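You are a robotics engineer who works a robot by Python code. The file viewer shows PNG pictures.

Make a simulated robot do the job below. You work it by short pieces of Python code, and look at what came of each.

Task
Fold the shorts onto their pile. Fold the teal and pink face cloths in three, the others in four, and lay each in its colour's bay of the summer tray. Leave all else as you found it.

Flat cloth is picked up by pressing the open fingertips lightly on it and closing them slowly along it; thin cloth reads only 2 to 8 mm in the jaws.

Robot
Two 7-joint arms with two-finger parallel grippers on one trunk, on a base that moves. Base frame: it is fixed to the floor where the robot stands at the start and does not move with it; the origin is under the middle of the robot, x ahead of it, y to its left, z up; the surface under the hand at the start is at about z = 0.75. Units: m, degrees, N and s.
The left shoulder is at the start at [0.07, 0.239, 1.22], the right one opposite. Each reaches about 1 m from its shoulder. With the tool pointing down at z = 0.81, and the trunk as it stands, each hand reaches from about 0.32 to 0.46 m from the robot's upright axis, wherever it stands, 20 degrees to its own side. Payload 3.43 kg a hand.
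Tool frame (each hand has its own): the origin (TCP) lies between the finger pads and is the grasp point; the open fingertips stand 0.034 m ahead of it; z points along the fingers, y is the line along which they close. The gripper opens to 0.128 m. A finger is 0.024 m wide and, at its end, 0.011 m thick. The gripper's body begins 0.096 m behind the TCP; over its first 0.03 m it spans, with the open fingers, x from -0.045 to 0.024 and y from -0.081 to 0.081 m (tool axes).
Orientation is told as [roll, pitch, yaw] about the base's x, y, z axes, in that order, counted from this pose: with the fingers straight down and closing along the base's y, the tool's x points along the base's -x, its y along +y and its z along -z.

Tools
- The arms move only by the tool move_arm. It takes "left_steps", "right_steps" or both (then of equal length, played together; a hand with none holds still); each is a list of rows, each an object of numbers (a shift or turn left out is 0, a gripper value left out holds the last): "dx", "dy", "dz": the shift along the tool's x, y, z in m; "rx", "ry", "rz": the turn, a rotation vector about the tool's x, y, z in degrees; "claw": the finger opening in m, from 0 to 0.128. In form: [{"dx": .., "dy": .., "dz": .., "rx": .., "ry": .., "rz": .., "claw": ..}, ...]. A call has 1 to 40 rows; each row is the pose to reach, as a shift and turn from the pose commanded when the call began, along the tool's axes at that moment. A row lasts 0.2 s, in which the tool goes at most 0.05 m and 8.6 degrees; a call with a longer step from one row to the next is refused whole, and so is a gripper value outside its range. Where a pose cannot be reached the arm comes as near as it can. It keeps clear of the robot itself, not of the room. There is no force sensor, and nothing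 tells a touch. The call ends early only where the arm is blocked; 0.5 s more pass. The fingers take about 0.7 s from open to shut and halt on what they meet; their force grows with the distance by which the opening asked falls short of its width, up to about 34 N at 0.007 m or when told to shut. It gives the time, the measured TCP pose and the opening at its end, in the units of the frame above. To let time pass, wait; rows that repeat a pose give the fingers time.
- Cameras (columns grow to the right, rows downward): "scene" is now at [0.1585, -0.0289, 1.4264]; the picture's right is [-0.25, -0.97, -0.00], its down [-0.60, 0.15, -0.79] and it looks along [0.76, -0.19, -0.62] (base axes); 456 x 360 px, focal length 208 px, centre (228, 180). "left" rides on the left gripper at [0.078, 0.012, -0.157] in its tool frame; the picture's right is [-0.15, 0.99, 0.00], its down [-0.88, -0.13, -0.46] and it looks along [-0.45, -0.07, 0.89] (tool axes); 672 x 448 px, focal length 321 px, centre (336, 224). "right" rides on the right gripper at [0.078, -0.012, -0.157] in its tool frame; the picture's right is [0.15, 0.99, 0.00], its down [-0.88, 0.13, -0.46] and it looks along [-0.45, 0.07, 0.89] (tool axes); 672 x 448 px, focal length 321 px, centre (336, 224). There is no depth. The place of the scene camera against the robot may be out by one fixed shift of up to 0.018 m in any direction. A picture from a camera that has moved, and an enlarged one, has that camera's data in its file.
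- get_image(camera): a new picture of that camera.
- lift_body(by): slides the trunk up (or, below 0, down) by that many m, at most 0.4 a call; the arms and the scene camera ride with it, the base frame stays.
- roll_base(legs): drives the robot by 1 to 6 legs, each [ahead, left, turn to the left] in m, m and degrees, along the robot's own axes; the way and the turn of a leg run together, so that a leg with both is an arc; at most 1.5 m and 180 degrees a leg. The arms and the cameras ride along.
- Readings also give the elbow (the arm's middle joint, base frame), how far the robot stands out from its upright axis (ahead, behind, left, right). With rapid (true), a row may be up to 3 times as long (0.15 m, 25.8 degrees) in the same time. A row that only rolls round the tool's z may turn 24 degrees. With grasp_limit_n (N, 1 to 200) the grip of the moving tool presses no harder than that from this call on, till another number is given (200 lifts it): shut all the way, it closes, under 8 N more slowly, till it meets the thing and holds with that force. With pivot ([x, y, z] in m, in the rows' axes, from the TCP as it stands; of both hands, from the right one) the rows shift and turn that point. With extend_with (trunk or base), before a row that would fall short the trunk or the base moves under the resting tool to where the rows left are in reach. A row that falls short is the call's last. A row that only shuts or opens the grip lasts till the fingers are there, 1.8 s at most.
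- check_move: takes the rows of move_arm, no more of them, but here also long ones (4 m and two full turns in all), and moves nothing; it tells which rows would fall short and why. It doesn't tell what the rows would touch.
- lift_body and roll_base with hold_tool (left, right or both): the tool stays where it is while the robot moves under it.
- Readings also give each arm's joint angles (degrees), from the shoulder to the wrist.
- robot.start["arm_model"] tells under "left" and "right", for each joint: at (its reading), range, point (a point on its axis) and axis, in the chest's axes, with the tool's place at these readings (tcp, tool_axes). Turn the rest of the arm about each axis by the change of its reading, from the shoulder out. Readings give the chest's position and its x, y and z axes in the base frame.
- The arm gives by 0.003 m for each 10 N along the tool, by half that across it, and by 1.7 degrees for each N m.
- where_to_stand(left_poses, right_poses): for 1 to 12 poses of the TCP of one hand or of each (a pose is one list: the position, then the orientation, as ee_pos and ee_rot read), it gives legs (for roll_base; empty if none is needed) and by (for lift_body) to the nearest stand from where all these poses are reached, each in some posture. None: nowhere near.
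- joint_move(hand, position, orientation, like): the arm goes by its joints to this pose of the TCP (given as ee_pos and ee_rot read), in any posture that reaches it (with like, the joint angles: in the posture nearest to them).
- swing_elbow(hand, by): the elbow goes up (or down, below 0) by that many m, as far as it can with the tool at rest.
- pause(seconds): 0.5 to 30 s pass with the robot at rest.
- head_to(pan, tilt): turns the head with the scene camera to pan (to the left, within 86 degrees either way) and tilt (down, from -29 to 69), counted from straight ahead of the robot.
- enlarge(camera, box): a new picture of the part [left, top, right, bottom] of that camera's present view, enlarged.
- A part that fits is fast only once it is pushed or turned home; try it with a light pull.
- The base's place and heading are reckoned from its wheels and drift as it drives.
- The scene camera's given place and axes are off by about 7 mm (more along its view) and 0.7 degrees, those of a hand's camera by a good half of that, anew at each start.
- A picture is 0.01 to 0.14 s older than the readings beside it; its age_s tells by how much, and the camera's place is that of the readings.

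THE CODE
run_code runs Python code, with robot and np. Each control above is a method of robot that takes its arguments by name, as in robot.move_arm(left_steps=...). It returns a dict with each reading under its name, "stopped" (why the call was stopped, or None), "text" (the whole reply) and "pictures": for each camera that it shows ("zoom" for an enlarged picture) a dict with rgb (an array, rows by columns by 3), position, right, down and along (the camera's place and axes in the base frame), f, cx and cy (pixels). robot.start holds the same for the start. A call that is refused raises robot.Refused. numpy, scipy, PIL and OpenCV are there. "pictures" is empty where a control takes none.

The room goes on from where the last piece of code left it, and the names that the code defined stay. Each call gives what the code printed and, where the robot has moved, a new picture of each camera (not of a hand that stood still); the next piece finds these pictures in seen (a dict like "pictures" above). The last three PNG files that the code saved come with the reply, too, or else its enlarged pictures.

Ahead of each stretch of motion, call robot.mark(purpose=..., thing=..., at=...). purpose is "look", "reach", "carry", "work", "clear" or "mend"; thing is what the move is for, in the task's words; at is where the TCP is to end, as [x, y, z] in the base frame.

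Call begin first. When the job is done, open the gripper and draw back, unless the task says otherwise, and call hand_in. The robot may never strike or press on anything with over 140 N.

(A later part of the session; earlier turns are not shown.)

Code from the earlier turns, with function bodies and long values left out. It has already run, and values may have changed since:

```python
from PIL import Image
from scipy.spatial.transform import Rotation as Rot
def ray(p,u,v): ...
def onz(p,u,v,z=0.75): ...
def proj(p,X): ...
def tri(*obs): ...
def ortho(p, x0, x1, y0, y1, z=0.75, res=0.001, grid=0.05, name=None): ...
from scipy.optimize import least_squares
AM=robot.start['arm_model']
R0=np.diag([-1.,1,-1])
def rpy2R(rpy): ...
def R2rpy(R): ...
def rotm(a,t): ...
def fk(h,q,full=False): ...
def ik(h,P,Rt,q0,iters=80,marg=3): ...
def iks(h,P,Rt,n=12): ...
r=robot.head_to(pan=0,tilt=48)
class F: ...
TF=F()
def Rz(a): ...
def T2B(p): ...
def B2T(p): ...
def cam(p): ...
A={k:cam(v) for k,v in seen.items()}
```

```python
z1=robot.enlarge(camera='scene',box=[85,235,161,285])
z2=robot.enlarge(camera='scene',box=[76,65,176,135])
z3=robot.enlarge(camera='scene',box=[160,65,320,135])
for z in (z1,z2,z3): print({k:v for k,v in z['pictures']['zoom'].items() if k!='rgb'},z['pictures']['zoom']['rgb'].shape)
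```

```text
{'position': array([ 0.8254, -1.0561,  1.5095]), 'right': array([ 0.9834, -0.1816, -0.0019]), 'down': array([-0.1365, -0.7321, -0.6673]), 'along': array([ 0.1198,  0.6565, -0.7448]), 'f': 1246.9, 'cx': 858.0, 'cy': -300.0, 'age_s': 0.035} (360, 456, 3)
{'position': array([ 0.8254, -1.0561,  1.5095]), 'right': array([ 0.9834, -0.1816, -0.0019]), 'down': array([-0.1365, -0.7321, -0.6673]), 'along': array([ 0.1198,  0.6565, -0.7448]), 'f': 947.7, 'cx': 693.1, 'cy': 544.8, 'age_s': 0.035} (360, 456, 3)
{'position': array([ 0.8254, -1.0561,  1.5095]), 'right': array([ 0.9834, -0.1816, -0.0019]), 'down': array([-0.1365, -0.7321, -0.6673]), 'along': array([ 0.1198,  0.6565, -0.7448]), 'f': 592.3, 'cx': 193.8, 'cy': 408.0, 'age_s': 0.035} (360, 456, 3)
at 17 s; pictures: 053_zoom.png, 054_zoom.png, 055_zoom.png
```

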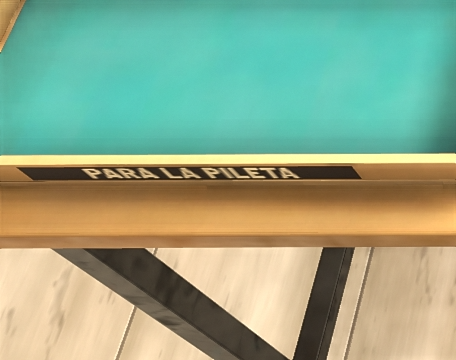

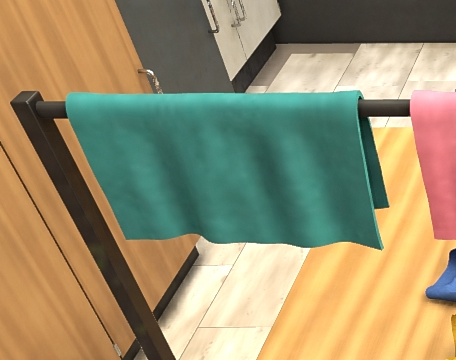

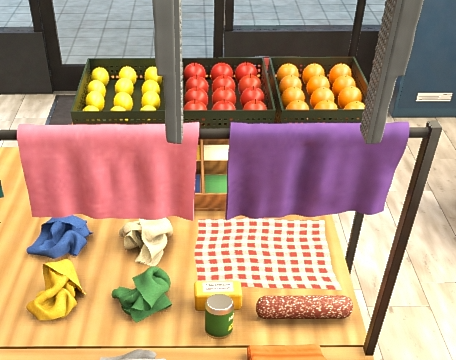

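```python
Z2=cam(z2['pictures']['zoom']);Z3=cam(z3['pictures']['zoom'])
def onx(p,u,v,x):
    o,d=ray(p,u,v); return o+d*(x-o[0])/d[0]
def ony(p,u,v,y):
    o,d=ray(p,u,v); return o+d*(y-o[1])/d[1]
print('post first',B2T([0.4436,-0.179,1.1703]))
for nm,p,uv in [('postL',Z2,(25,98)),('tealTL',Z2,(68,93)),('tealTR',Z2,(359,91)),('tealBL',Z2,(126,239)),('tealBR',Z2,(383,248)),('tealBackBR',Z2,(388,208)),('bar',Z2,(385,108)),
  ('pinkTL',Z3,(20,125)),('pinkTR',Z3,(198,124)),('pinkBL',Z3,(32,216)),('pinkBR',Z3,(194,220)),('purTL',Z3,(230,123)),('purTR',Z3,(408,123)),('purBL',Z3,(226,219)),('purBR',Z3,(383,211)),('postR',Z3,(434,126))]:
    print(nm,onx(p,*uv,0.96))
# triangulation left/right
def via(p,x,y,z=0.75): return proj(p,[x,y,z])
def tri_o(*a): return tri(*[(A[c],*via(A[c],x,y)) for c,x,y in a])
print('table NR',tri_o(('left',0.398,-0.343),('right',0.396,-0.349),('scene',0.409,-0.337)))
print('hem L',tri_o(('left',0.408,0.181),('right',0.410,0.189),('scene',0.429,0.185)))
print('hem L',tri_o(('left',0.408,0.181),('right',0.410,0.189)))
print('tray FL',tri_o(('left',0.869,0.591),('right',0.886,0.620)))
print('tray FL',tri_o(('left',0.869,0.591),('right',0.886,0.620),('scene',0.906,0.584)))
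print('pile FL',tri_o(('left',0.961,-0.106),('right',0.975,-0.097)))
print('pile FL',tri_o(('left',0.961,-0.106),('right',0.975,-0.097),('scene',0.99,-0.107)))
print('pile NR',tri_o(('left',0.766,-0.302),('right',0.775,-0.298),('scene',0.79,-0.308)))
for k in A: print(k,A[k]['position'])
```

```text
post first [0.9437 0.5319 1.1703]
postL [0.96   0.5582 1.1686]
tealTL [0.96   0.5201 1.1727]
tealTR [0.96   0.2764 1.1739]
tealBL [0.96   0.5318 1.0383]
tealBR [0.96   0.2921 1.0285]
tealBackBR [0.96   0.2776 1.0692]
bar [0.96   0.2582 1.1598]
pinkTL [0.96   0.2299 1.173 ]
pinkTR [ 0.96   -0.0078  1.1739]
pinkBL [0.96   0.2413 1.0393]
pinkBR [ 0.96   -0.0022  1.0323]
purTL [ 0.96   -0.0504  1.1752]
purTR [ 0.96   -0.2875  1.1748]
purBL [ 0.96   -0.0506  1.0339]
purBR [ 0.96   -0.2844  1.0467]
postR [ 0.96   -0.3232  1.1708]
table NR (array([ 0.4012, -0.3434,  0.7475]), [array([0.8, 1.9]), array([1.8, 2.7]), array([2.2, 2.5])])
hem L (array([0.4122, 0.1734, 0.7771]), [array([0.4, 0.9]), array([1.4, 2.3]), array([1.1, 2. ])])
hem L (array([0.4091, 0.1765, 0.7656]), [array([ 0.1, -0.3]), array([-0.1,  0.2])])
tray FL (array([0.8418, 0.5401, 0.8102]), [array([-0.5,  1.2]), array([ 0.7, -0.8])])
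tray FL (array([0.8379, 0.5321, 0.8176]), [array([-1.3,  1.3]), array([ 1.1, -0.4]), array([-0.2,  0.1])])
pile FL (array([ 0.9529, -0.1059,  0.7711]), [array([-0.2,  1.6]), array([ 0.5, -1.3])])
pile FL (array([ 0.9511, -0.1054,  0.7781]), [array([-0.1,  2.4]), array([ 1.4, -0.3]), array([0.5, 1. ])])
pile NR (array([ 0.7627, -0.2982,  0.7737]), [array([-0.9,  2.2]), array([1.4, 0.4]), array([0.3, 1.2])])
scene [ 0.1508 -0.0034  1.5095]
right [ 0.3418 -0.4453  1.5483]
left [ 0.4824 -0.0547  1.5203]
at 17 s; pictures: none, as the robot has not moved
```

```python
from scipy.spatial.transform import Slerp
from scipy.interpolate import PchipInterpolator
TIP=0.034
def RT(psi,fwd=0,left=0):
    return Rot.from_euler('y',-fwd,degrees=True).as_matrix()@Rot.from_euler('x',left,degrees=True).as_matrix()@Rz(psi)@R0
ST={}; CMD={}; LAST={}
def upd(r,reset=()):
    LAST.update(r)
    for h in('left','right'):
        R=Rz(-TF.h)@rpy2R(r[h+'_ee_rot']);p=B2T(r[h+'_ee_pos'])
        ST[h]=dict(p=p,R=R,tip=p+TIP*R[:,2],w=r[h+'_width'],q=r[h+'_joint angles'],el=B2T(r[h+'_elbow']))
        if h in reset or h not in CMD: CMD[h]=(p,R)
upd(r,('left','right'))
# a waypoint: [tipx,tipy,tipz,psi,fwd,left,claw]
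WP={'left':np.r_[ST['left']['tip'],0,0,0,0.128],'right':np.r_[ST['right']['tip'],0,0,0,0.128]}
def wp2pose(w):
    R=RT(*w[3:6]); return np.array(w[:3])-TIP*R[:,2],R
def rows_of(h,ws,base=None):
    p0,R0_=base or CMD[h];out=[]
    for w in ws:
        p,R=wp2pose(w);d=R0_.T@(p-p0);rv=np.degrees(Rot.from_matrix(R0_.T@R).as_rotvec())
        out.append(dict(dx=float(d[0]),dy=float(d[1]),dz=float(d[2]),rx=float(rv[0]),ry=float(rv[1]),rz=float(rv[2]),claw=float(np.clip(w[6],0,0.128))))
    return out
def check(L=None,Rr=None,quiet=False):
    kw={}
    if L is not None: kw['left_steps']=rows_of('left',L)
    if Rr is not None: kw['right_steps']=rows_of('right',Rr)
    c=robot.check_move(**kw)
    if not quiet: print(c['text'])
    return c
def foldarc(p0,p1,n,h=None,z1=None):
    p0=np.array(p0,float);p1=np.array(p1,float);D=np.linalg.norm((p1-p0)[:2]);h=D*0.4 if h is None else h
    out=[]
    for t in np.linspace(0,1,n+1)[1:]:
        s=(1-np.cos(np.pi*t))/2
        out.append(p0+(p1-p0)*s+[0,0,h*np.sin(np.pi*t)])
    return np.array(out)
def trial(far,dx,dy,tilt,fw=0):
    near='left' if far=='right' else 'right'
    P={}
    for h,(a,b) in {far:([0.72,0.08,0.752],[0.72,-0.16,0.765]),near:([0.43,0.16,0.752],[0.43,-0.24,0.765])}.items():
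        a=np.array(a)-[dx,dy,0];b=np.array(b)-[dx,dy,0]
        ps=180 if h=='left' else -180
        f=fw if h==far else 0
        w0=WP[h];w1=np.r_[a+[0,0,0.1],ps,f,0,0.05]
        ws=[w0+(w1-w0)*t for t in (0.25,0.5,0.75,1)]+[np.r_[a,ps,f,0,0.0]]
        for i,p in enumerate(foldarc(a,b,6)): ws.append(np.r_[p,ps,f,tilt*(i+1)/6,0])
        P[h]=ws
    print('---',far,dx,dy,tilt,fw);return check(P['left'],P['right'])
for far in('left','right'):
    trial(far,0,0,20,15);trial(far,0.06,0,20,15)
```

```text
--- left 0 0 20 15
left hand would fall short: row 4, 5, 6, 7, 8, 9, 10, 11 (row 4: joint 7 at its end (1 is at the shoulder); short by 0.05 m and 122.0 degrees; no clear posture reaches the last pose from here; it does with the base 0.1 m ahead and 0.0 to the left and the trunk moved by -0.15; with extend_with the robot looks for a place from which the rows are in reach)
right hand would fall short: row 3, 4, 5, 6, 7, 8, 9, 10, 11 (row 3: joint 1, 2 at its end (1 is at the shoulder); short by 0.179 m and 41.0 degrees; another posture of the arm reaches the last pose; with extend_with the robot looks for a place from which the rows are in reach)
--- left 0.06 0 20 15
left hand would fall short: row 4, 5, 6, 7, 8, 9, 10, 11 (row 4: joint 7 at its end (1 is at the shoulder); short by 0.044 m and 109.0 degrees; the last pose is in reach with the trunk moved by -0.15 m; with extend_with the robot looks for a place from which the rows are in reach)
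right hand would fall short: row 3, 4, 5, 6, 7, 8, 9, 10, 11 (row 3: joint 1, 2 at its end (1 is at the shoulder); short by 0.18 m and 42.0 degrees; another posture of the arm reaches the last pose; with extend_with the robot looks for a place from which the rows are in reach)
--- right 0 0 20 15
left hand would fall short: row 4, 5, 6, 7, 8, 9, 10, 11 (row 4: joint 3, 7 at its end (1 is at the shoulder); short by 0.033 m and 77.0 degrees; no clear posture reaches the last pose from here; it does with the base 0.0 m ahead and -0.1 to the left; it does with the tool turned by [-3.0, -15.0, 0.0] degrees about the base axes; with extend_with the robot looks for a place from which the rows are in reach)
right hand would fall short: row 3, 4, 5, 6, 7, 8, 9, 10, 11 (row 3: joint 1, 2 at its end (1 is at the shoulder); short by 0.159 m and 37.0 degrees; another posture of the arm reaches the last pose; with extend_with the robot looks for a place from which the rows are in reach)
--- right 0.06 0 20 15
left hand would fall short: row 4, 5, 6, 7, 8, 9, 10, 11 (row 4: joint 3, 7 at its end (1 is at the shoulder); short by 0.028 m and 63.0 degrees; no clear posture reaches the last pose from here; it does with the base -0.071 m ahead and -0.071 to the left; it does with the tool turned by [-3.0, -15.0, 0.0] degrees about the base axes; with extend_with the robot looks for a place from which the rows are in reach)
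right hand would fall short: row 3, 4, 5, 6, 7, 8, 9, 10, 11 (row 3: joint 1, 2 at its end (1 is at the shoulder); short by 0.143 m and 34.0 degrees; another posture of the arm reaches the last pose; with extend_with the robot looks for a place from which the rows are in reach)
at 17 s; pictures: scene
```

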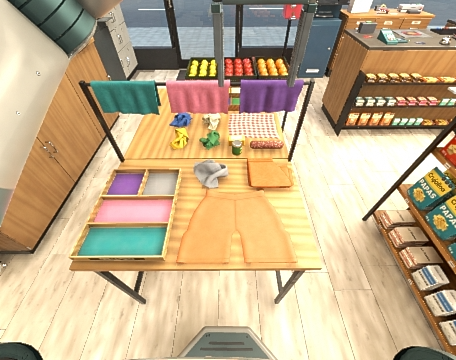

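```python
def ikp(h,w,chest,q0=None,qref=None,wref=0.02):
    p,R=wp2pose(w);P=p-np.array(chest)
    lo,hi=np.array(AM[h]['range']).T
    sg=1 if h=='left' else -1
    if qref is None: qref=np.array([35,40,-45,70,-70,70,0.]) if h=='left' else np.array([35,40,-45,70,-70,70,0.])
    def res(q):
        a,Ra=fk(h,q)
        return np.r_[(a-P)*100,Rot.from_matrix(Ra@R.T).as_rotvec()*30,wref*np.radians(q-qref)*[1,2,1,0.2,0.5,1,0.3]*10]
    s=least_squares(res,np.clip(qref if q0 is None else q0,lo+4.1,hi-4.1),bounds=(lo+4,hi-4))
    return s.x,np.linalg.norm(s.fun[:6])
def skel(h,q,chest):
    P,R,pts,ax=fk(h,q,True);c=np.array(chest)
    return [pts[1]+c,pts[3]+c,pts[5]+c,P-0.096*R[:,2]+c,P+TIP*R[:,2]+c]
def segd(a,b,c,d):
    t=np.linspace(0,1,15)[:,None];A_=a+(b-a)*t;B_=c+(d-c)*t
    return np.linalg.norm(A_[:,None]-B_[None],axis=2).min()
def armd(sl,sr): return min(segd(sl[i],sl[i+1],sr[j],sr[j+1]) for i in range(3) for j in range(3))
chest=[0.083,-0.035,1.319]
for wl,wr in [([0.72,0.08,0.83,180,0,0],[0.43,0.16,0.83,180,0,0]),([0.72,0.08,0.75,180,0,0],[0.43,0.16,0.75,180,0,0]),([0.72,-0.04,0.86,180,10,10],[0.43,-0.04,0.92,180,0,15]),([0.72,-0.16,0.765,180,20,25],[0.43,-0.24,0.765,180,0,35]),
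    ([0.575,-0.07,0.755,270,0,-10],[0.575,-0.19,0.755,90,0,10]),([0.94,-0.135,0.95,270,45,-10],[0.94,-0.255,0.95,90,45,10]),([0.77,-0.135,0.79,270,45,-10],[0.77,-0.255,0.79,90,45,10])]:
    ql,el=ikp('left',wl,chest);qr,er=ikp('right',wr,chest)
    sl,sr=skel('left',ql,chest),skel('right',qr,chest)
    print(np.round(ql),round(el,2),np.round(sl[1],2),'|',np.round(qr),round(er,2),np.round(sr[1],2),'d',round(armd(sl,sr),3))
```

```text
[  56.   21.  -69.   82. -122.   92.   54.] 0.0 [0.5  0.33 1.1 ] | [  48.   -9.  -86.   97. -131.  103.  100.] 0.0 [ 0.46 -0.17  1.04] d 0.156
[  51.   19.  -69.   73. -127.   85.   49.] 0.0 [0.48 0.31 1.07] | [  39.   -9.  -86.   89. -141.   98.   91.] 0.0 [ 0.42 -0.18  1.  ] d 0.15
[  61.    6.  -77.   79. -133.   99.   69.] 0.0 [0.53 0.22 1.12] | [  48.   25.  -73.  137. -122.   99.   99.] 0.0 [ 0.45 -0.42  1.06] d 0.222
[  56.  -19.  -90.   45. -148.   91.   75.] 2.05 [0.48 0.04 1.1 ] | [  -1.   53.  -33.  119. -110.   62.   34.] 0.0 [ 0.17 -0.6   1.05] d 0.232
[  42.   15.  -72.   95. -132.   86.  161.] 0.0 [0.44 0.29 1.01] | [  34.   36.  -59.  105. -128.   84.  145.] 0.0 [ 0.36 -0.5   1.03] d 0.165
[  62.   -1.  -67.   60. -158.   61.  147.] 0.0 [0.53 0.17 1.13] | [  50.   30.  -47.   80. -144.   58.  123.] 0.0 [ 0.46 -0.46  1.09] d 0.165
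[ 38.   5. -69.  81.  -1. -65. -21.] 0.01 [0.42 0.21 0.99] | [  16.   28.  -29.   98. -160.   55.  118.] 0.64 [ 0.28 -0.46  0.96] d 0.169
at 17 s; pictures: none, as the robot has not moved
```

```python
def show(r):
    for h in('left','right'):
        s=ST[h];print(h,'tip',np.round(s['tip'],4),'w',s['w'],'q',s['q'],'el',np.round(s['el'],2),'dev',np.round((s['p']-CMD[h][0])*1000,1))
    if r.get('stopped'): print('STOPPED',r['stopped'])
    extra=[l for l in r['text'].split('\n') if l.split(':')[0] not in ('time_s','left_ee_pos','left_ee_rot','left_width','left_joint angles','left_elbow','right_ee_pos','right_ee_rot','right_width','right_joint angles','right_elbow','trunk travel left (down, up)','robot x, y, heading','stands out','chest position','chest axes','head pan, tilt')]
    print('t',r['time_s'],'chest',np.round(B2T(r['chest position']),3),'hd',round(r['robot x, y, heading'][2]-TF.h,1),extra)
def jmove(h,w,like=None):
    p,R=wp2pose(w)
    kw=dict(hand=h,position=[float(x) for x in T2B(p)],orientation=[float(x) for x in R2rpy(Rz(TF.h)@R)])
    if like is not None: kw['like']=[float(x) for x in like]
    r=robot.joint_move(**kw);upd(r);CMD[h]=(p,R);WP[h]=np.r_[w[:6],WP[h][6]];show(r);return r
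def mark(purpose,thing,at): robot.mark(purpose=purpose,thing=thing,at=[float(x) for x in T2B(at[:3])])
mark('reach','shorts',[0.72,0.08,0.87])
r=robot.roll_base(legs=[[0.09,-0.05,0]]);upd(r,('left','right'));show(r)
chest=B2T(r['chest position'])
qref=np.array([45,50,-50,80,-100,80,0.])
wl=[0.715,0.085,0.86,180,0,0];wr=[0.435,0.16,0.86,180,0,0]
ql,e=ikp('left',wl,chest,qref=qref);print(ql,e,skel('left',ql,chest)[1])
qr,e=ikp('right',wr,chest,qref=qref);print(qr,e,skel('right',qr,chest)[1])
print(armd(skel('left',ql,chest),skel('right',qr,chest)))
```

```text
left tip [ 0.6498 -0.1134  1.3326] w 0.1279 q [108.9, 3.7, -72.1, 78.0, -74.4, 111.8, -99.8] el [0.56 0.19 1.47] dev [0. 0. 0.]
right tip [ 0.5074 -0.4815  1.357 ] w 0.1281 q [-4.6, 124.0, 28.1, 109.6, -50.5, 96.5, -148.1] el [ 0.21 -0.63  1.57] dev [0. 0. 0.]
t 19.3 chest [ 0.092 -0.051  1.32 ] hd 0.2 []
[  58.7096   25.9522  -70.2187   88.237  -117.9208   93.692    56.4965] 0.002278699318030181 [0.5051 0.35   1.1236]
[  51.2623  -11.8937  -86.3266   96.8935 -127.1213  104.376   102.6366] 0.005473924627566124 [ 0.482  -0.1687  1.0655]
0.1555575324085101
at 19 s; pictures: scene, right, left
```

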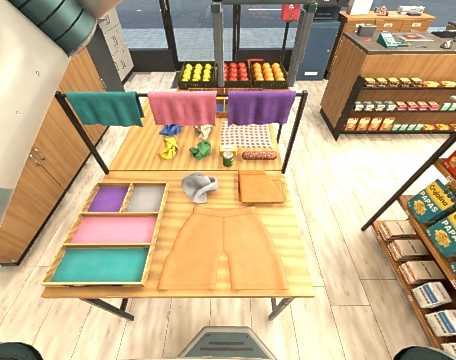

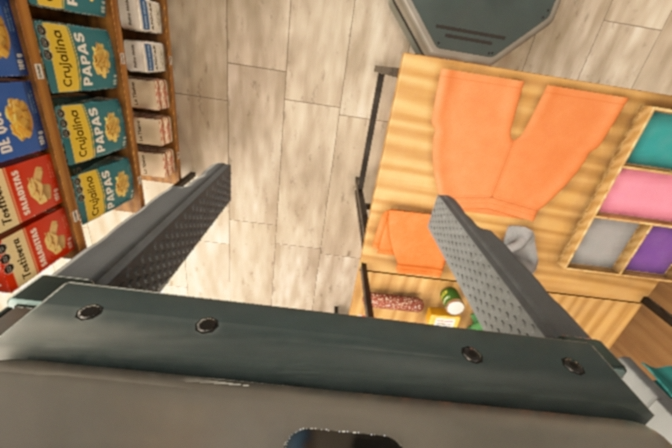

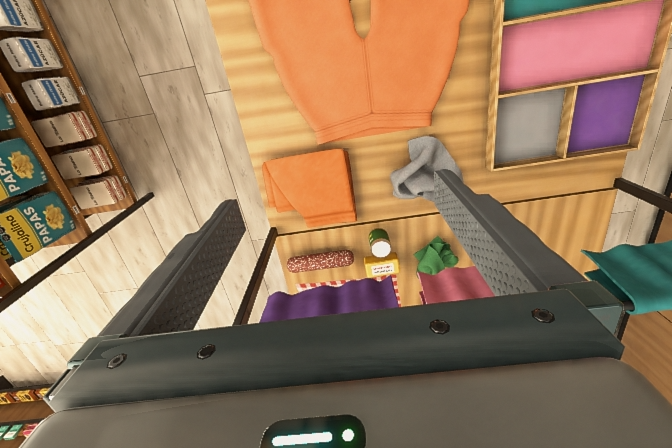

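```python
B_={k:cam(v) for k,v in seen.items()}
wl=[0.70,0.085,0.88,180,0,0];wr=[0.435,0.16,0.88,180,0,0]
ql,e=ikp('left',wl,chest,qref=qref);qr,e=ikp('right',wr,chest,qref=qref)
for h,q1 in(('left',ql),('right',qr)):
    for t in np.linspace(0,1,9):
        q=np.array(ST[h]['q'])*(1-t)+q1*t;s=skel(h,q,chest)
        print(h,round(t,2),np.round(s[4],2),np.round(s[2],2),np.round(s[1],2))
ortho(B_['left'],0.3,1.05,-0.4,0.7,res=0.001,grid=0.05,name='o_left.png')
```

```text
left 0.0 [ 0.64 -0.11  1.33] [ 0.64 -0.11  1.6 ] [0.56 0.19 1.47]
left 0.12 [ 0.67 -0.09  1.28] [ 0.67 -0.09  1.55] [0.57 0.21 1.43]
left 0.25 [ 0.7  -0.07  1.23] [ 0.7  -0.06  1.5 ] [0.58 0.23 1.38]
left 0.38 [ 0.72 -0.05  1.17] [ 0.72 -0.04  1.44] [0.58 0.25 1.33]
left 0.5 [ 0.73 -0.03  1.11] [ 0.73 -0.01  1.38] [0.58 0.28 1.29]
left 0.62 [ 0.73 -0.    1.05] [0.73 0.01 1.32] [0.57 0.3  1.25]
left 0.75 [0.73 0.03 0.99] [0.73 0.04 1.26] [0.55 0.32 1.2 ]
left 0.88 [0.72 0.05 0.94] [0.72 0.06 1.21] [0.53 0.34 1.17]
left 1.0 [0.7  0.09 0.88] [0.7  0.08 1.15] [0.5  0.36 1.13]
right 0.0 [ 0.5  -0.48  1.36] [ 0.5  -0.48  1.63] [ 0.21 -0.63  1.57]
right 0.12 [ 0.5  -0.56  1.26] [ 0.5  -0.6   1.53] [ 0.18 -0.7   1.46]
right 0.25 [ 0.49 -0.57  1.13] [ 0.52 -0.65  1.38] [ 0.19 -0.72  1.33]
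right 0.38 [ 0.5  -0.51  1.  ] [ 0.55 -0.62  1.24] [ 0.23 -0.7   1.2 ]
right 0.5 [ 0.51 -0.39  0.9 ] [ 0.6  -0.5   1.13] [ 0.29 -0.63  1.1 ]
right 0.62 [ 0.52 -0.24  0.85] [ 0.63 -0.33  1.07] [ 0.36 -0.54  1.04]
right 0.75 [ 0.51 -0.09  0.84] [ 0.62 -0.15  1.07] [ 0.43 -0.42  1.02]
right 0.88 [0.48 0.05 0.85] [0.55 0.03 1.11] [ 0.48 -0.29  1.03]
right 1.0 [0.44 0.16 0.88] [0.43 0.16 1.15] [ 0.49 -0.17  1.08]
at 19 s; pictures: o_left.png
```

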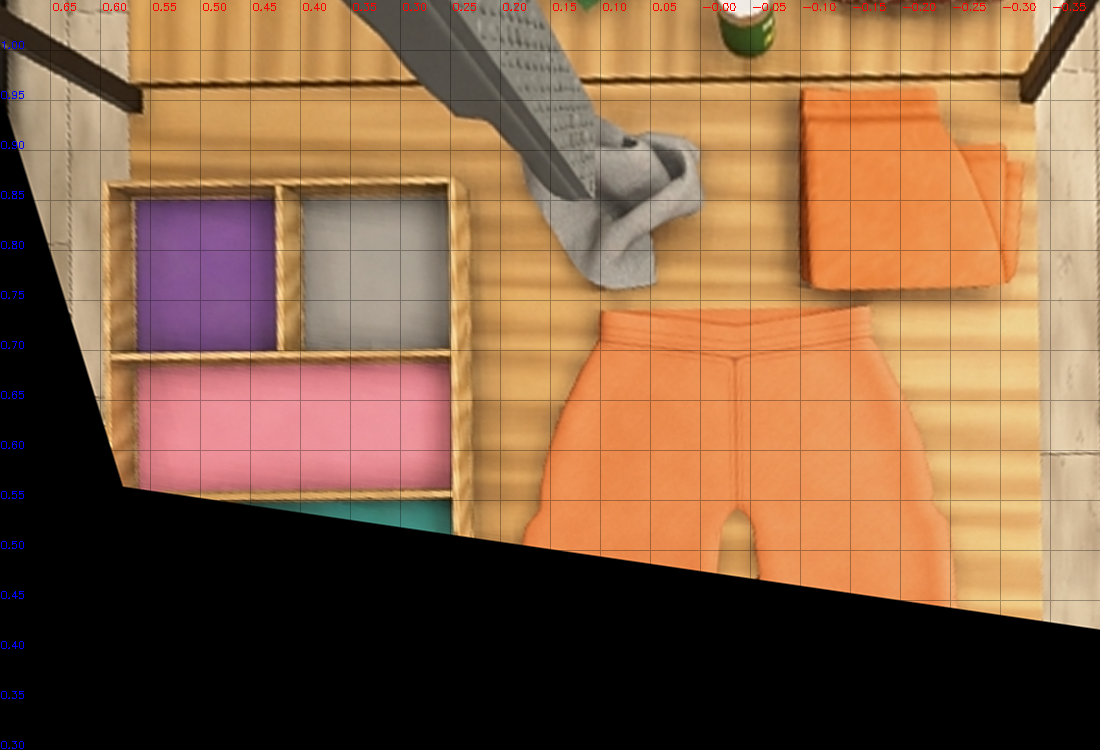

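```python
mark('reach','shorts',[0.70,0.085,0.914])
jmove('left',wl,ql)
mark('reach','shorts',[0.435,0.16,0.914])
try:
    jmove('right',wr,qr)
except robot.Refused as e: print('REF',e)
```

```text
left tip [0.7004 0.0847 0.8801] w 0.1279 q [60.0, 27.7, -70.5, 94.0, -116.3, 95.7, 60.0] el [0.5  0.36 1.13] dev [ 0.4 -0.3  0.1]
right tip [ 0.5093 -0.4832  1.3565] w 0.1281 q [-4.5, 123.9, 28.0, 109.5, -50.6, 96.5, -148.2] el [ 0.21 -0.64  1.57] dev [ 2.  -1.8 -0.5]
t 24.4 chest [ 0.094 -0.05   1.32 ] hd 0.2 []
REF it found no way there; nothing moved
at 24 s; pictures: scene, left
```

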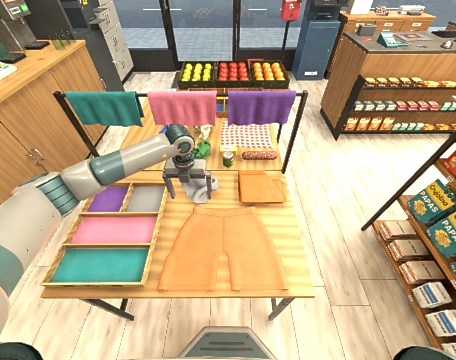

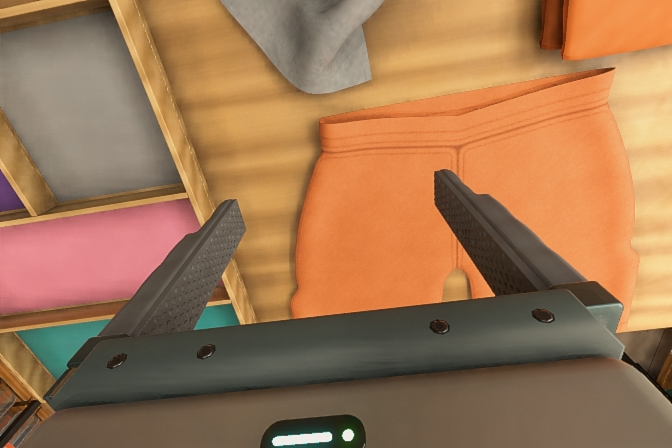

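```python
C1=cam(seen['left'])
wr1=[0.45,-0.2,0.98,180,0,0]
qr1,e=ikp('right',wr1,chest,qref=np.array([40,55,-50,100,-100,90,50.]),wref=0.03);print(qr1,e)
for t in np.linspace(0,1,9):
    q=np.array(ST['right']['q'])*(1-t)+qr1*t;s=skel('right',q,chest)
    print(round(t,2),np.round(s[4],2),np.round(s[2],2),np.round(s[1],2))
try:
    jmove('right',wr1,qr1)
except robot.Refused as e: print('REF',e)
```

```text
[  59.4246   36.2119  -69.9588  140.     -103.3451  109.0092   97.5693] 1.6744642318040845
0.0 [ 0.5  -0.48  1.36] [ 0.5  -0.48  1.63] [ 0.21 -0.64  1.57]
0.12 [ 0.47 -0.54  1.29] [ 0.48 -0.55  1.56] [ 0.18 -0.68  1.5 ]
0.25 [ 0.45 -0.55  1.21] [ 0.48 -0.58  1.47] [ 0.17 -0.71  1.42]
0.38 [ 0.45 -0.53  1.13] [ 0.49 -0.57  1.39] [ 0.19 -0.72  1.34]
0.5 [ 0.45 -0.48  1.06] [ 0.5  -0.53  1.32] [ 0.22 -0.71  1.26]
0.62 [ 0.46 -0.41  1.01] [ 0.52 -0.45  1.27] [ 0.28 -0.68  1.2 ]
0.75 [ 0.46 -0.33  0.99] [ 0.52 -0.37  1.25] [ 0.34 -0.64  1.16]
0.88 [ 0.46 -0.26  0.98] [ 0.51 -0.27  1.24] [ 0.41 -0.58  1.14]
1.0 [ 0.46 -0.2   0.98] [ 0.47 -0.19  1.25] [ 0.48 -0.52  1.15]
left tip [0.7013 0.0855 0.8804] w 0.1279 q [59.9, 27.7, -70.4, 94.2, -116.3, 95.9, 60.1] el [0.51 0.36 1.13] dev [1.3 0.5 0.4]
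right tip [ 0.4504 -0.2013  0.9798] w 0.1281 q [68.6, 38.6, -80.8, 144.6, -103.7, 101.0, 103.4] el [ 0.49 -0.53  1.2 ] dev [ 0.3 -1.2 -0.2]
t 31.4 chest [ 0.095 -0.049  1.32 ] hd 0.2 []
at 31 s; pictures: scene, right
```

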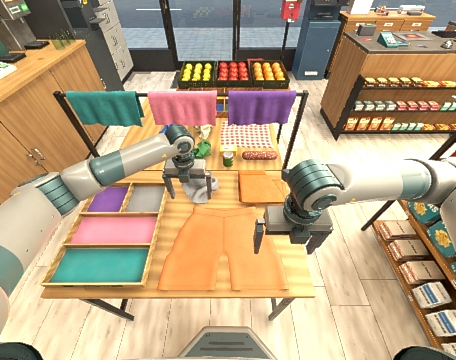

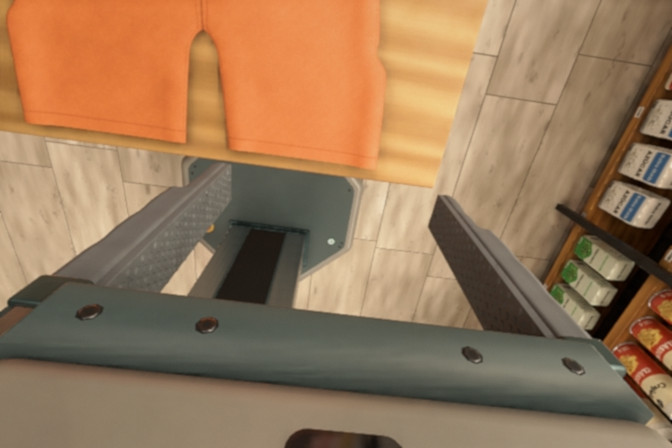

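```python
C2=cam(seen['right'])
def plan(paths,v=0.04,av=7.5,ease=True):
    hs=list(paths);W={h:np.array([WP[h]]+[list(w) for w in paths[h]],float) for h in hs}
    n=len(W[hs[0]]);vs=np.broadcast_to(v,(n-1,));seg=[]
    for i in range(n-1):
        c=0.3
        for h in hs:
            (p0,Ra),(p1,Rb)=wp2pose(W[h][i]),wp2pose(W[h][i+1])
            ang=max(np.degrees(Rot.from_matrix(Ra.T@Rb).magnitude()),abs(W[h][i][3]-W[h][i+1][3]))
            c=max(c,np.linalg.norm(p1-p0)/vs[i],ang/av,abs(W[h][i][6]-W[h][i+1][6])/0.03)
        seg.append(c)
    s=np.r_[0,np.cumsum(seg)]
    f={h:(PchipInterpolator(s,W[h]) if n>2 else (lambda t,h=h:W[h][0]+np.outer(np.array(t)/s[-1],W[h][1]-W[h][0]))) for h in hs}
    N=max(1,int(np.ceil(s[-1])))
    while True:
        inc=np.ones(N)
        if ease and N>=3: inc=np.r_[0.5,np.ones(N-1),0.5]
        t=np.cumsum(inc)/inc.sum()*s[-1]
        out={h:f[h](t) for h in hs};ok=True
        for h in hs:
            ps=[wp2pose(w) for w in [W[h][0]]+list(out[h])]
            for (p0,Ra),(p1,Rb) in zip(ps[:-1],ps[1:]):
                if np.linalg.norm(p1-p0)>0.047 or np.degrees(Rot.from_matrix(Ra.T@Rb).magnitude())>8.2: ok=False
        if ok: return out
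        N+=1
def play(out,**kw):
    hs=list(out);N=len(out[hs[0]]);i=0
    while i<N:
        j=i+1
        while j<N and j-i<40 and all(np.degrees(Rot.from_matrix(CMD[h][1].T@wp2pose(out[h][j])[1]).magnitude())<170 for h in hs): j+=1
        r=robot.move_arm(**{h+'_steps':rows_of(h,out[h][i:j]) for h in hs},**kw)
        for h in hs: CMD[h]=wp2pose(out[h][j-1]);WP[h]=np.array(out[h][j-1])
        upd(r);i=j
        if r.get('stopped') or 'short' in r['text']:
            print('!!!',r['text']);return r
    return r
def go(L=None,R=None,v=0.04,av=7.5,chk=True,dry=False,quiet=False,**kw):
    paths={h:p for h,p in(('left',L),('right',R)) if p is not None}
    out=plan(paths,v,av)
    if chk or dry:
        N=len(next(iter(out.values())));idx=np.unique(np.linspace(0,N-1,min(N,40)).round().astype(int))
        c=check(*[out[h][idx] if h in out else None for h in('left','right')],quiet=True)
        if dry or 'short' in c['text']:
            print('CHECK',N,c['text'])
            if dry: return c
            raise RuntimeError('would fall short')
    r=play(out,**kw)
    if not quiet: show(r)
    return r
ortho(C1,0.5,0.85,-0.2,0.3,z=0.757,res=0.0005,grid=0.02,name='o_left.png')
ortho(C2,0.35,0.6,-0.36,0.24,z=0.754,res=0.0005,grid=0.02,name='o_right.png')
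L=[[0.715,0.083,0.79,180,0,0,0.045],[0.715,0.083,0.75,180,0,0,0.045]]
R=[[0.435,0.163,0.81,180,0,0,0.045],[0.435,0.163,0.75,180,0,0,0.045]]
a=foldarc([0.715,0.083,0.75],[0.715,-0.16,0.765],6);b=foldarc([0.435,0.163,0.75],[0.435,-0.24,0.765],6)
for i in range(6):
    L.append(np.r_[a[i],180,20*(i+1)/6,25*(i+1)/6,0]);R.append(np.r_[b[i],180,0,35*(i+1)/6,0])
go(L,R,dry=True);
```

```text
CHECK 37 every row is in reach
at 31 s; pictures: scene, o_left.png, o_right.png
```

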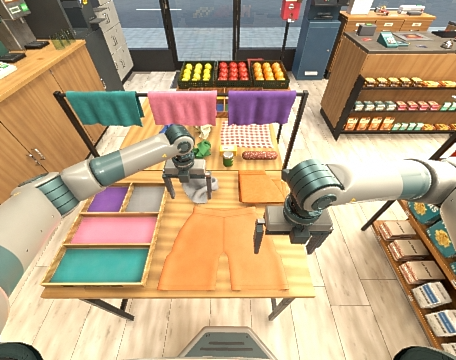

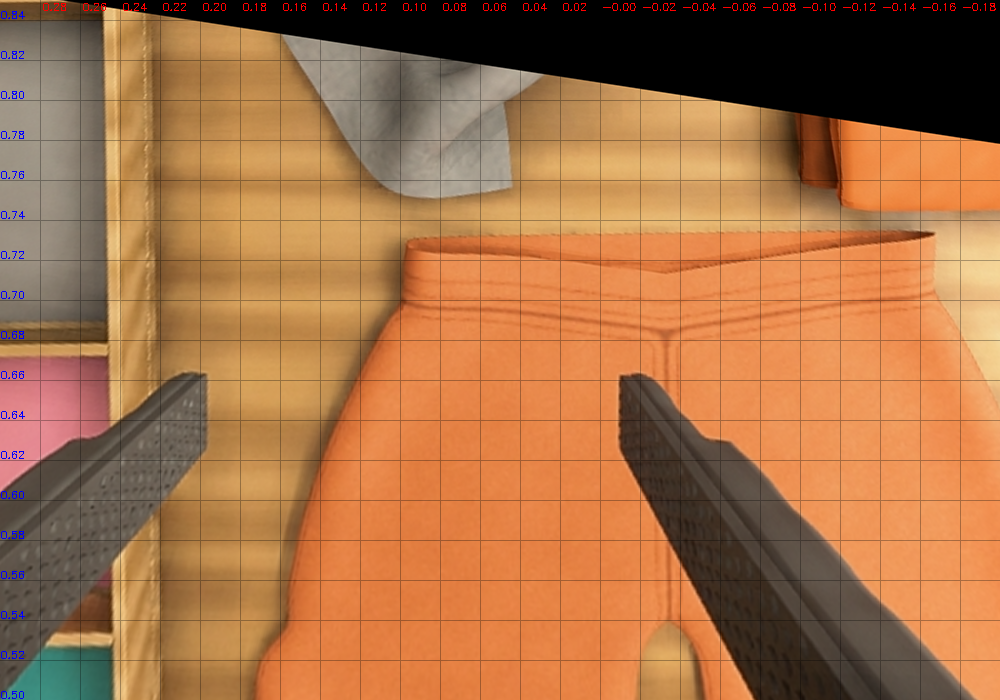

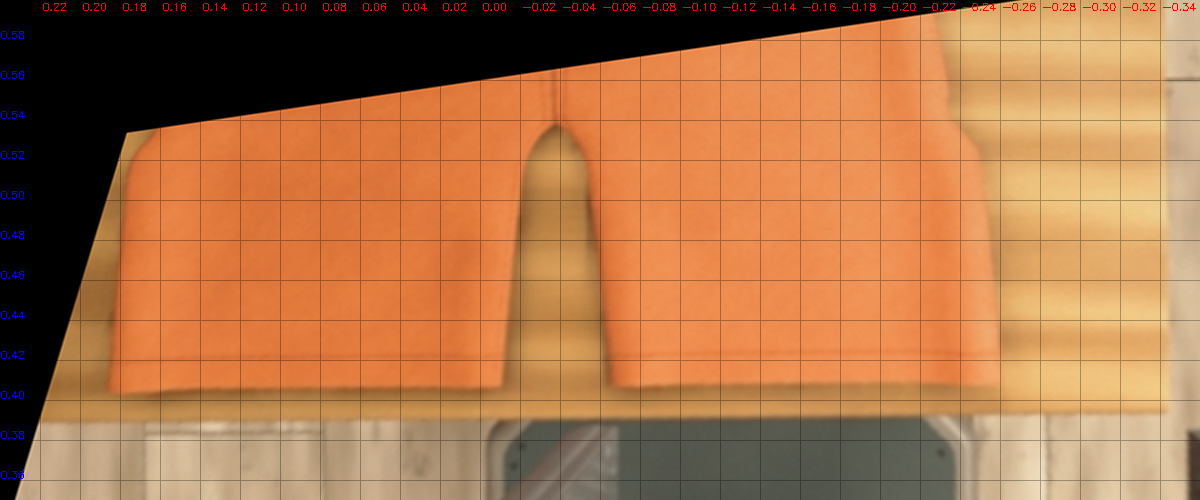

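```python
mark('reach','shorts',[0.717,0.080,0.80])
r=go([[0.715,0.081,0.81,180,0,0,0.05],[0.717,0.080,0.772,180,0,0,0.045]],[[0.432,0.14,0.83,180,0,0,0.05],[0.43,0.165,0.772,180,0,0,0.045]],v=[0.04,0.025])
```

```text
left tip [0.7166 0.0795 0.7724] w 0.0452 q [54.2, 23.4, -73.7, 80.7, -122.4, 85.0, 53.9] el [0.49 0.33 1.09] dev [-0.5 -0.4  0.4]
right tip [0.4306 0.1652 0.7733] w 0.0451 q [55.7, -12.4, -102.0, 89.1, -123.2, 86.4, 106.4] el [ 0.49 -0.17  1.08] dev [0.8 0.2 1.3]
t 35.8 chest [ 0.094 -0.047  1.32 ] hd 0.2 ["left joints allow a turn about the tool's z of: [230.0, -130.0]", "right joints allow a turn about the tool's z of: [80.0, -290.0]"]
at 36 s; pictures: scene, right, left
```

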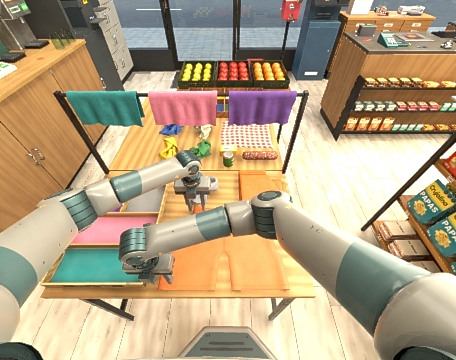

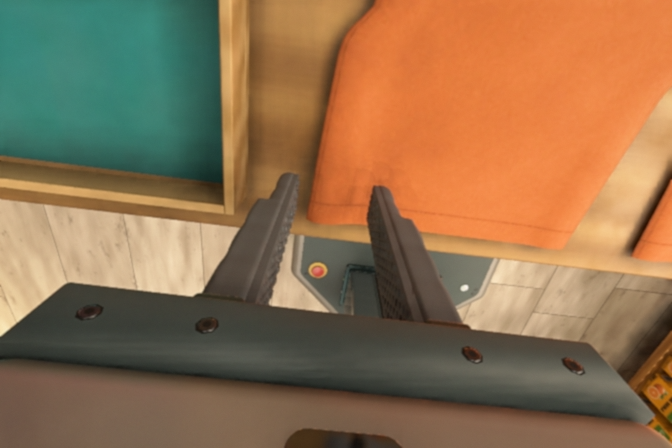

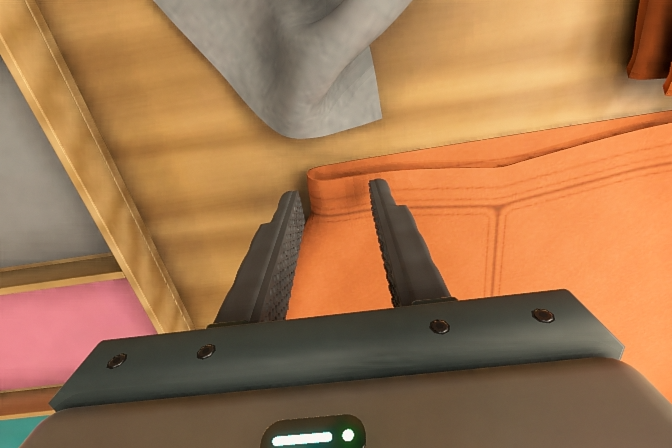

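```python
def dz(h): return (ST[h]['p']-CMD[h][0])[2]*1000
def setw(h,**k):
    w=WP[h].copy()
    for n,v in k.items(): w[['x','y','z','psi','fwd','left','claw'].index(n)]=v
    return w
mark('reach','shorts',[0.717,0.080,0.784])
r=go([setw('left',z=0.755,y=0.079)],[setw('right',z=0.755,y=0.163)],v=0.008,chk=False,quiet=True);print(0.755,dz('left'),dz('right'))
act=['left','right']
for z in (0.751,0.748,0.745,0.742):
    r=go(*[[setw(h,z=z)] if h in act else None for h in('left','right')],chk=False,quiet=True)
    print(z,dz('left'),dz('right'),ST['left']['tip'],ST['right']['tip'])
    act=[h for h in act if dz(h)<2.8]
    if not act: break
show(r)
```

```text
0.755 1.0000000000000009 -0.09999999999998899
0.751 1.6999999999999238 1.8000000000000238 [0.717  0.0786 0.7527] [0.4313 0.1635 0.7528]
0.748 4.1999999999999815 4.2999999999999705 [0.7171 0.0786 0.7522] [0.4313 0.1634 0.7523]
left tip [0.7171 0.0786 0.7522] w 0.0451 q [53.1, 22.5, -74.2, 77.8, -123.1, 82.6, 52.4] el [0.49 0.33 1.08] dev [-0.1 -0.1  4.2]
right tip [0.4313 0.1634 0.7523] w 0.0456 q [55.0, -12.6, -103.9, 86.6, -123.7, 84.0, 105.6] el [ 0.49 -0.17  1.08] dev [1.5 0.7 4.3]
t 38.2 chest [ 0.093 -0.047  1.32 ] hd 0.2 ["left joints allow a turn about the tool's z of: [230.0, -130.0]", "right joints allow a turn about the tool's z of: [80.0, -290.0]"]
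at 38 s; pictures: scene, right, left
```

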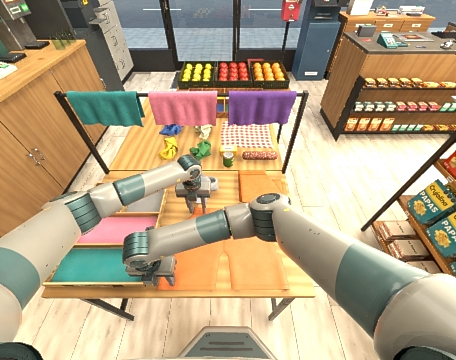

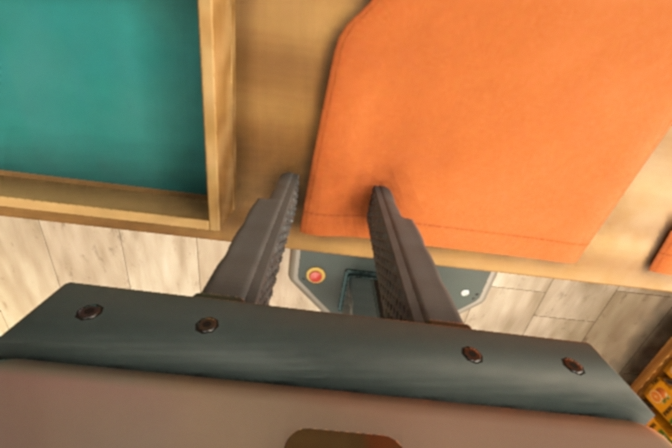

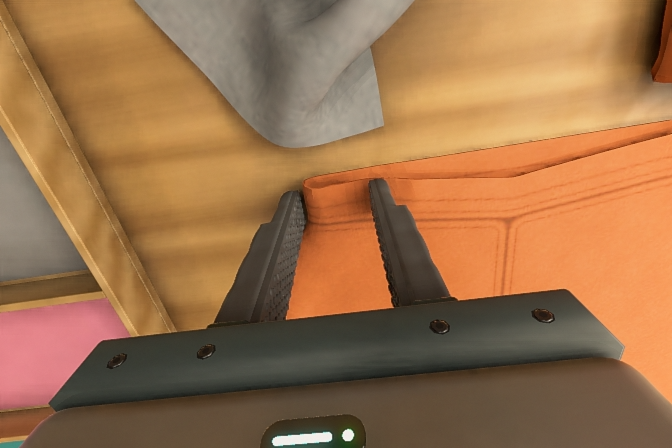

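```python
def grip(hs,w1=0.0,step=0.006,dzc=0.0,**kw):
    n=max(1,int(np.ceil(max(abs(WP[h][6]-w1) for h in hs)/step)))
    out={}
    for h in hs:
        out[h]=np.array([setw(h,claw=WP[h][6]+(w1-WP[h][6])*(i+1)/n,z=WP[h][2]+dzc*(i+1)/n) for i in range(n)])
    r=play(out,**kw);show(r);return r
mark('work','shorts',[0.717,0.080,0.784])
r=grip(['left','right'],dzc=0.001)
robot.enlarge(camera='left',box=[250,130,430,250]);robot.enlarge(camera='right',box=[250,140,430,260]);
```

```text
left tip [0.7164 0.0771 0.7539] w 0.0088 q [53.2, 22.3, -74.3, 77.9, -123.3, 82.8, 52.7] el [0.49 0.32 1.08] dev [-0.8 -1.8  4.9]
right tip [0.4314 0.1631 0.7525] w 0.0034 q [55.0, -12.6, -104.0, 86.6, -123.8, 84.2, 105.6] el [ 0.49 -0.17  1.08] dev [1.4 0.5 3.5]
t 41.6 chest [ 0.093 -0.048  1.32 ] hd 0.2 ["left joints allow a turn about the tool's z of: [230.0, -130.0]", "right joints allow a turn about the tool's z of: [80.0, -290.0]"]
at 42 s; pictures: scene, right, left, 078_zoom.png, 079_zoom.png
```

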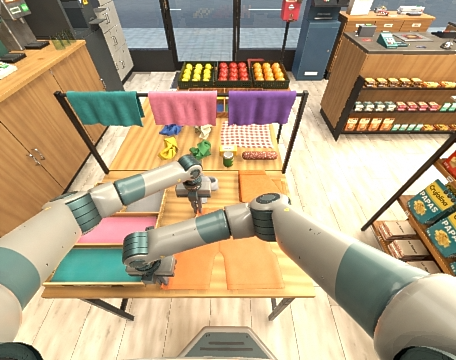

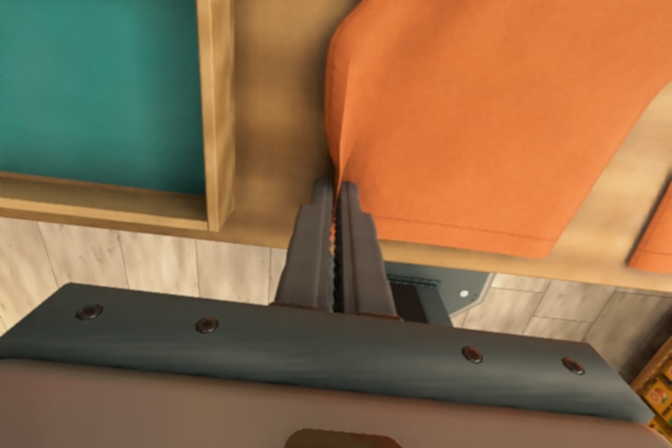

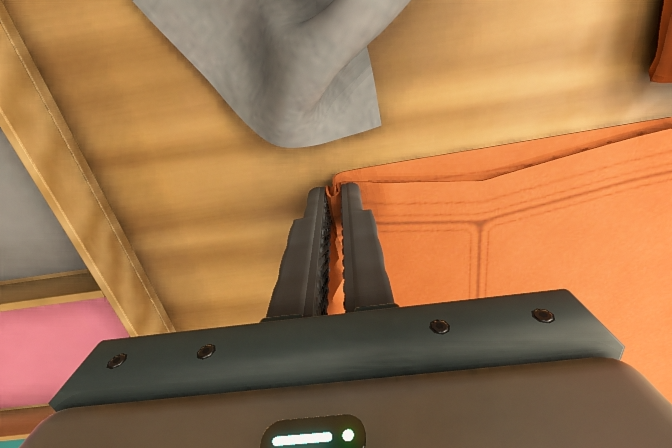

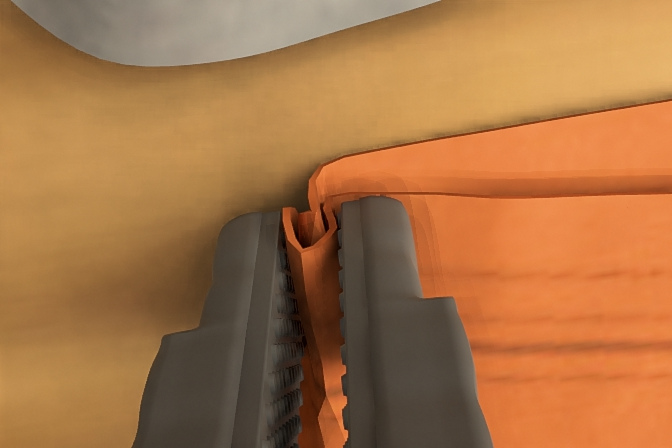

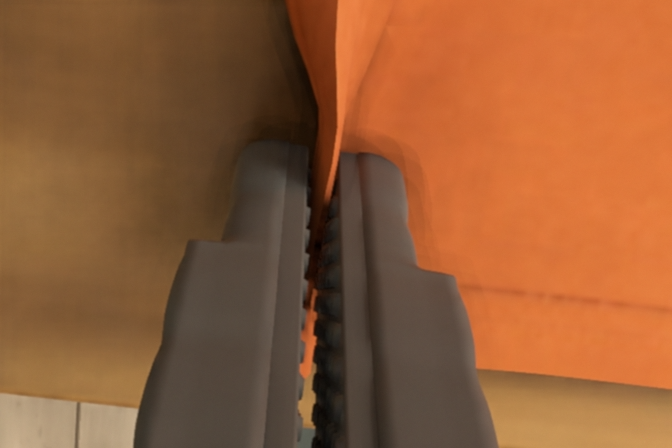

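```python
def cams(): return {k:cam(v) for k,v in seen.items()}
def multi(ims,name,axis=1):
    if axis==1:
        H=max(i.shape[0] for i in ims);ims=[np.pad(i,((0,H-i.shape[0]),(0,4),(0,0))) for i in ims]
    else:
        W=max(i.shape[1] for i in ims);ims=[np.pad(i,((0,4),(0,W-i.shape[1]),(0,0))) for i in ims]
    Image.fromarray(np.concatenate(ims,axis)).save(name)
Cn=cams()
multi([ortho(Cn['left'],0.6,0.8,-0.3,0.22,z=0.755,res=0.0005,grid=0.02),ortho(Cn['right'],0.38,0.58,-0.3,0.22,z=0.755,res=0.0005,grid=0.02)],'o.png',0)
multi([ortho(B_['scene'],0.38,0.8,-0.36,0.26,z=0.755,res=0.001,grid=0.05),ortho(Cn['scene'],0.38,0.8,-0.36,0.26,z=0.755,res=0.001,grid=0.05)],'o2.png',1)
```

```text
at 42 s; pictures: o.png, o2.png
```

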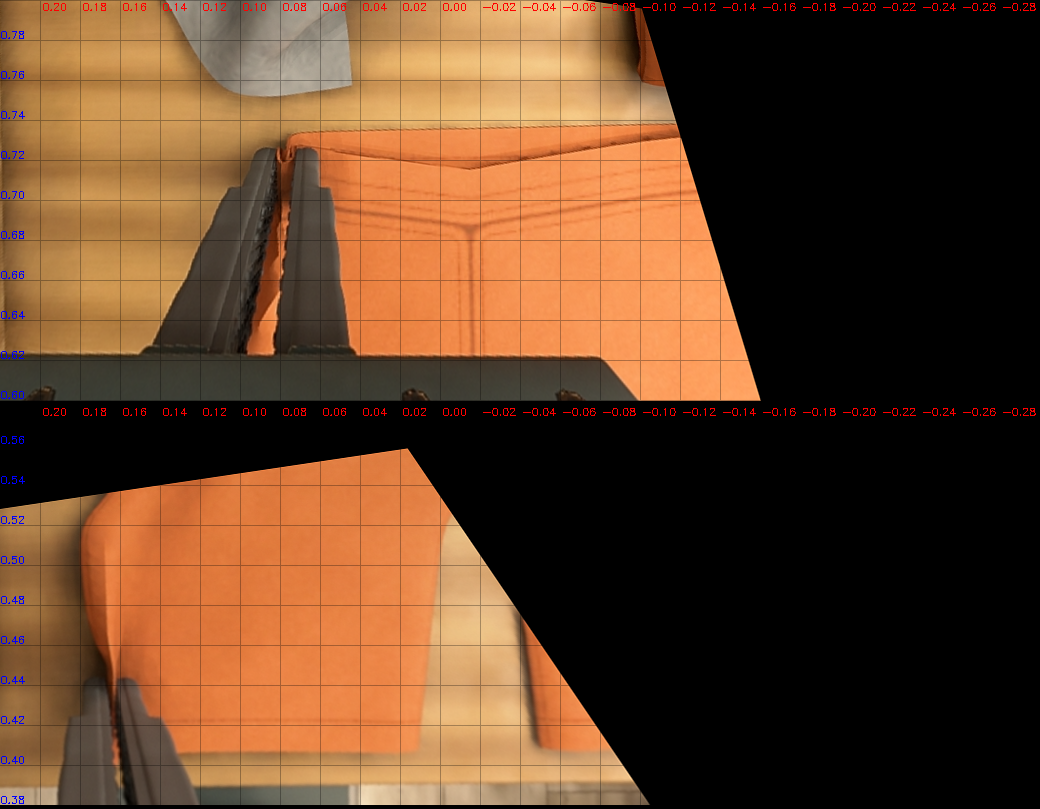

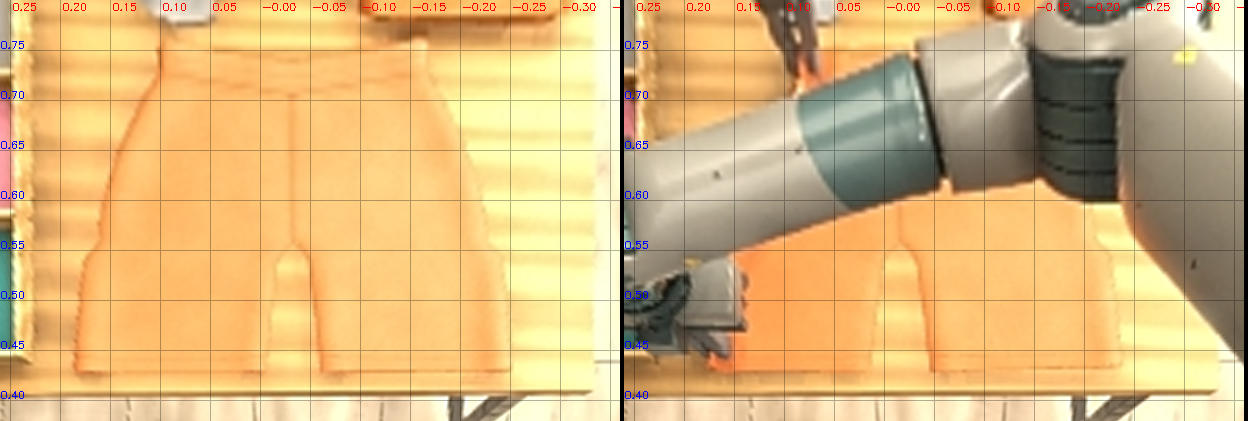

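```python
yc=-0.018
def flap(th,r,k=0.88,z0=0.753): return yc+r*np.cos(np.radians(th)), z0+k*r*np.sin(np.radians(th))
L=[];R=[]
for th in (20,45,70,95,120,145):
    y,z=flap(th,0.096);L.append([0.717,y,z,180,12*th/180,40*max(0,th-20)/160,0])
    y,z=flap(th,0.181);R.append([0.431,y,z,180,0,45*max(0,th-20)/160,0])
go(L+[[0.717,-0.112,0.77,180,12,40,0]],R+[[0.431,-0.197,0.77,180,0,45,0]],dry=True)
mark('work','shorts',[0.717,-0.11,0.80])
r=go(L,R,v=0.022)
```

```text
CHECK 15 left hand would fall short: row 14, 15 (row 14: joint 2 at its end (1 is at the shoulder); short by 0.014 m and 3.0 degrees; the last pose is in reach with the trunk moved by -0.1 m; with extend_with the robot looks for a place from which the rows are in reach)
left tip [ 0.7162 -0.0959  0.8014] w 0.005 q [62.1, -14.9, -93.1, 47.7, -133.7, 100.8, 69.6] el [0.52 0.05 1.13] dev [-0.8  0.8 -0. ]
right tip [ 0.4314 -0.1651  0.8448] w 0.0034 q [50.9, 58.3, -95.1, 133.7, -124.6, 43.5, 77.3] el [ 0.35 -0.63  1.16] dev [0.6 1.1 0.4]
t 47.3 chest [ 0.095 -0.051  1.321] hd 0.2 ["left joints allow a turn about the tool's z of: [240.0, -110.0]", "right joints allow a turn about the tool's z of: [110.0, -300.0]"]
at 47 s; pictures: scene, right, left
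```

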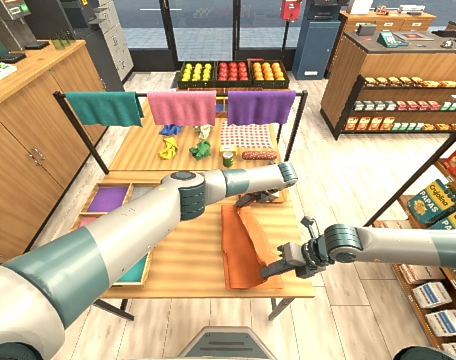

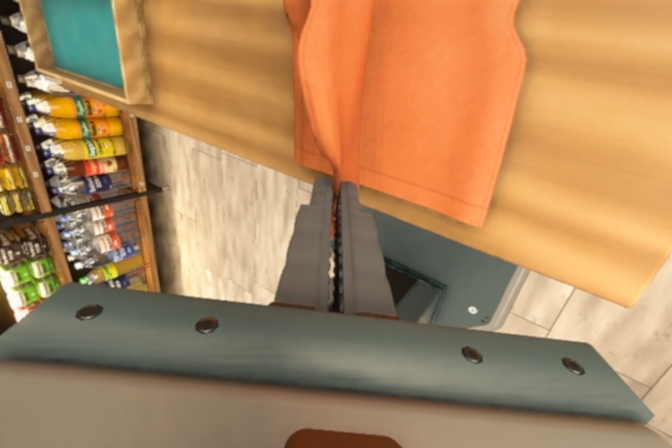

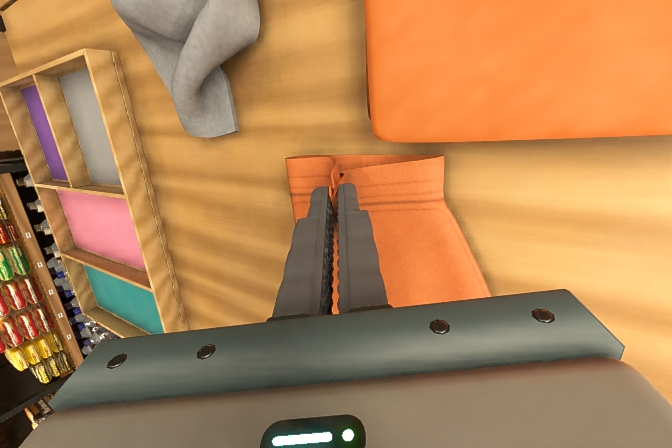

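```python
Cn=cams()
multi([ortho(Cn['left'],0.6,0.8,-0.3,0.1,z=0.755,res=0.0005,grid=0.02),ortho(Cn['right'],0.38,0.58,-0.3,0.1,z=0.755,res=0.0005,grid=0.02)],'o.png',0)
robot.enlarge(camera='scene',box=[200,180,320,305]);
go([[0.717,-0.112,0.768,180,18,32,0]],[[0.431,-0.197,0.77,180,0,45,0]],dry=True);
```

```text
CHECK 4 every row is in reach
at 47 s; pictures: scene, o.png
```

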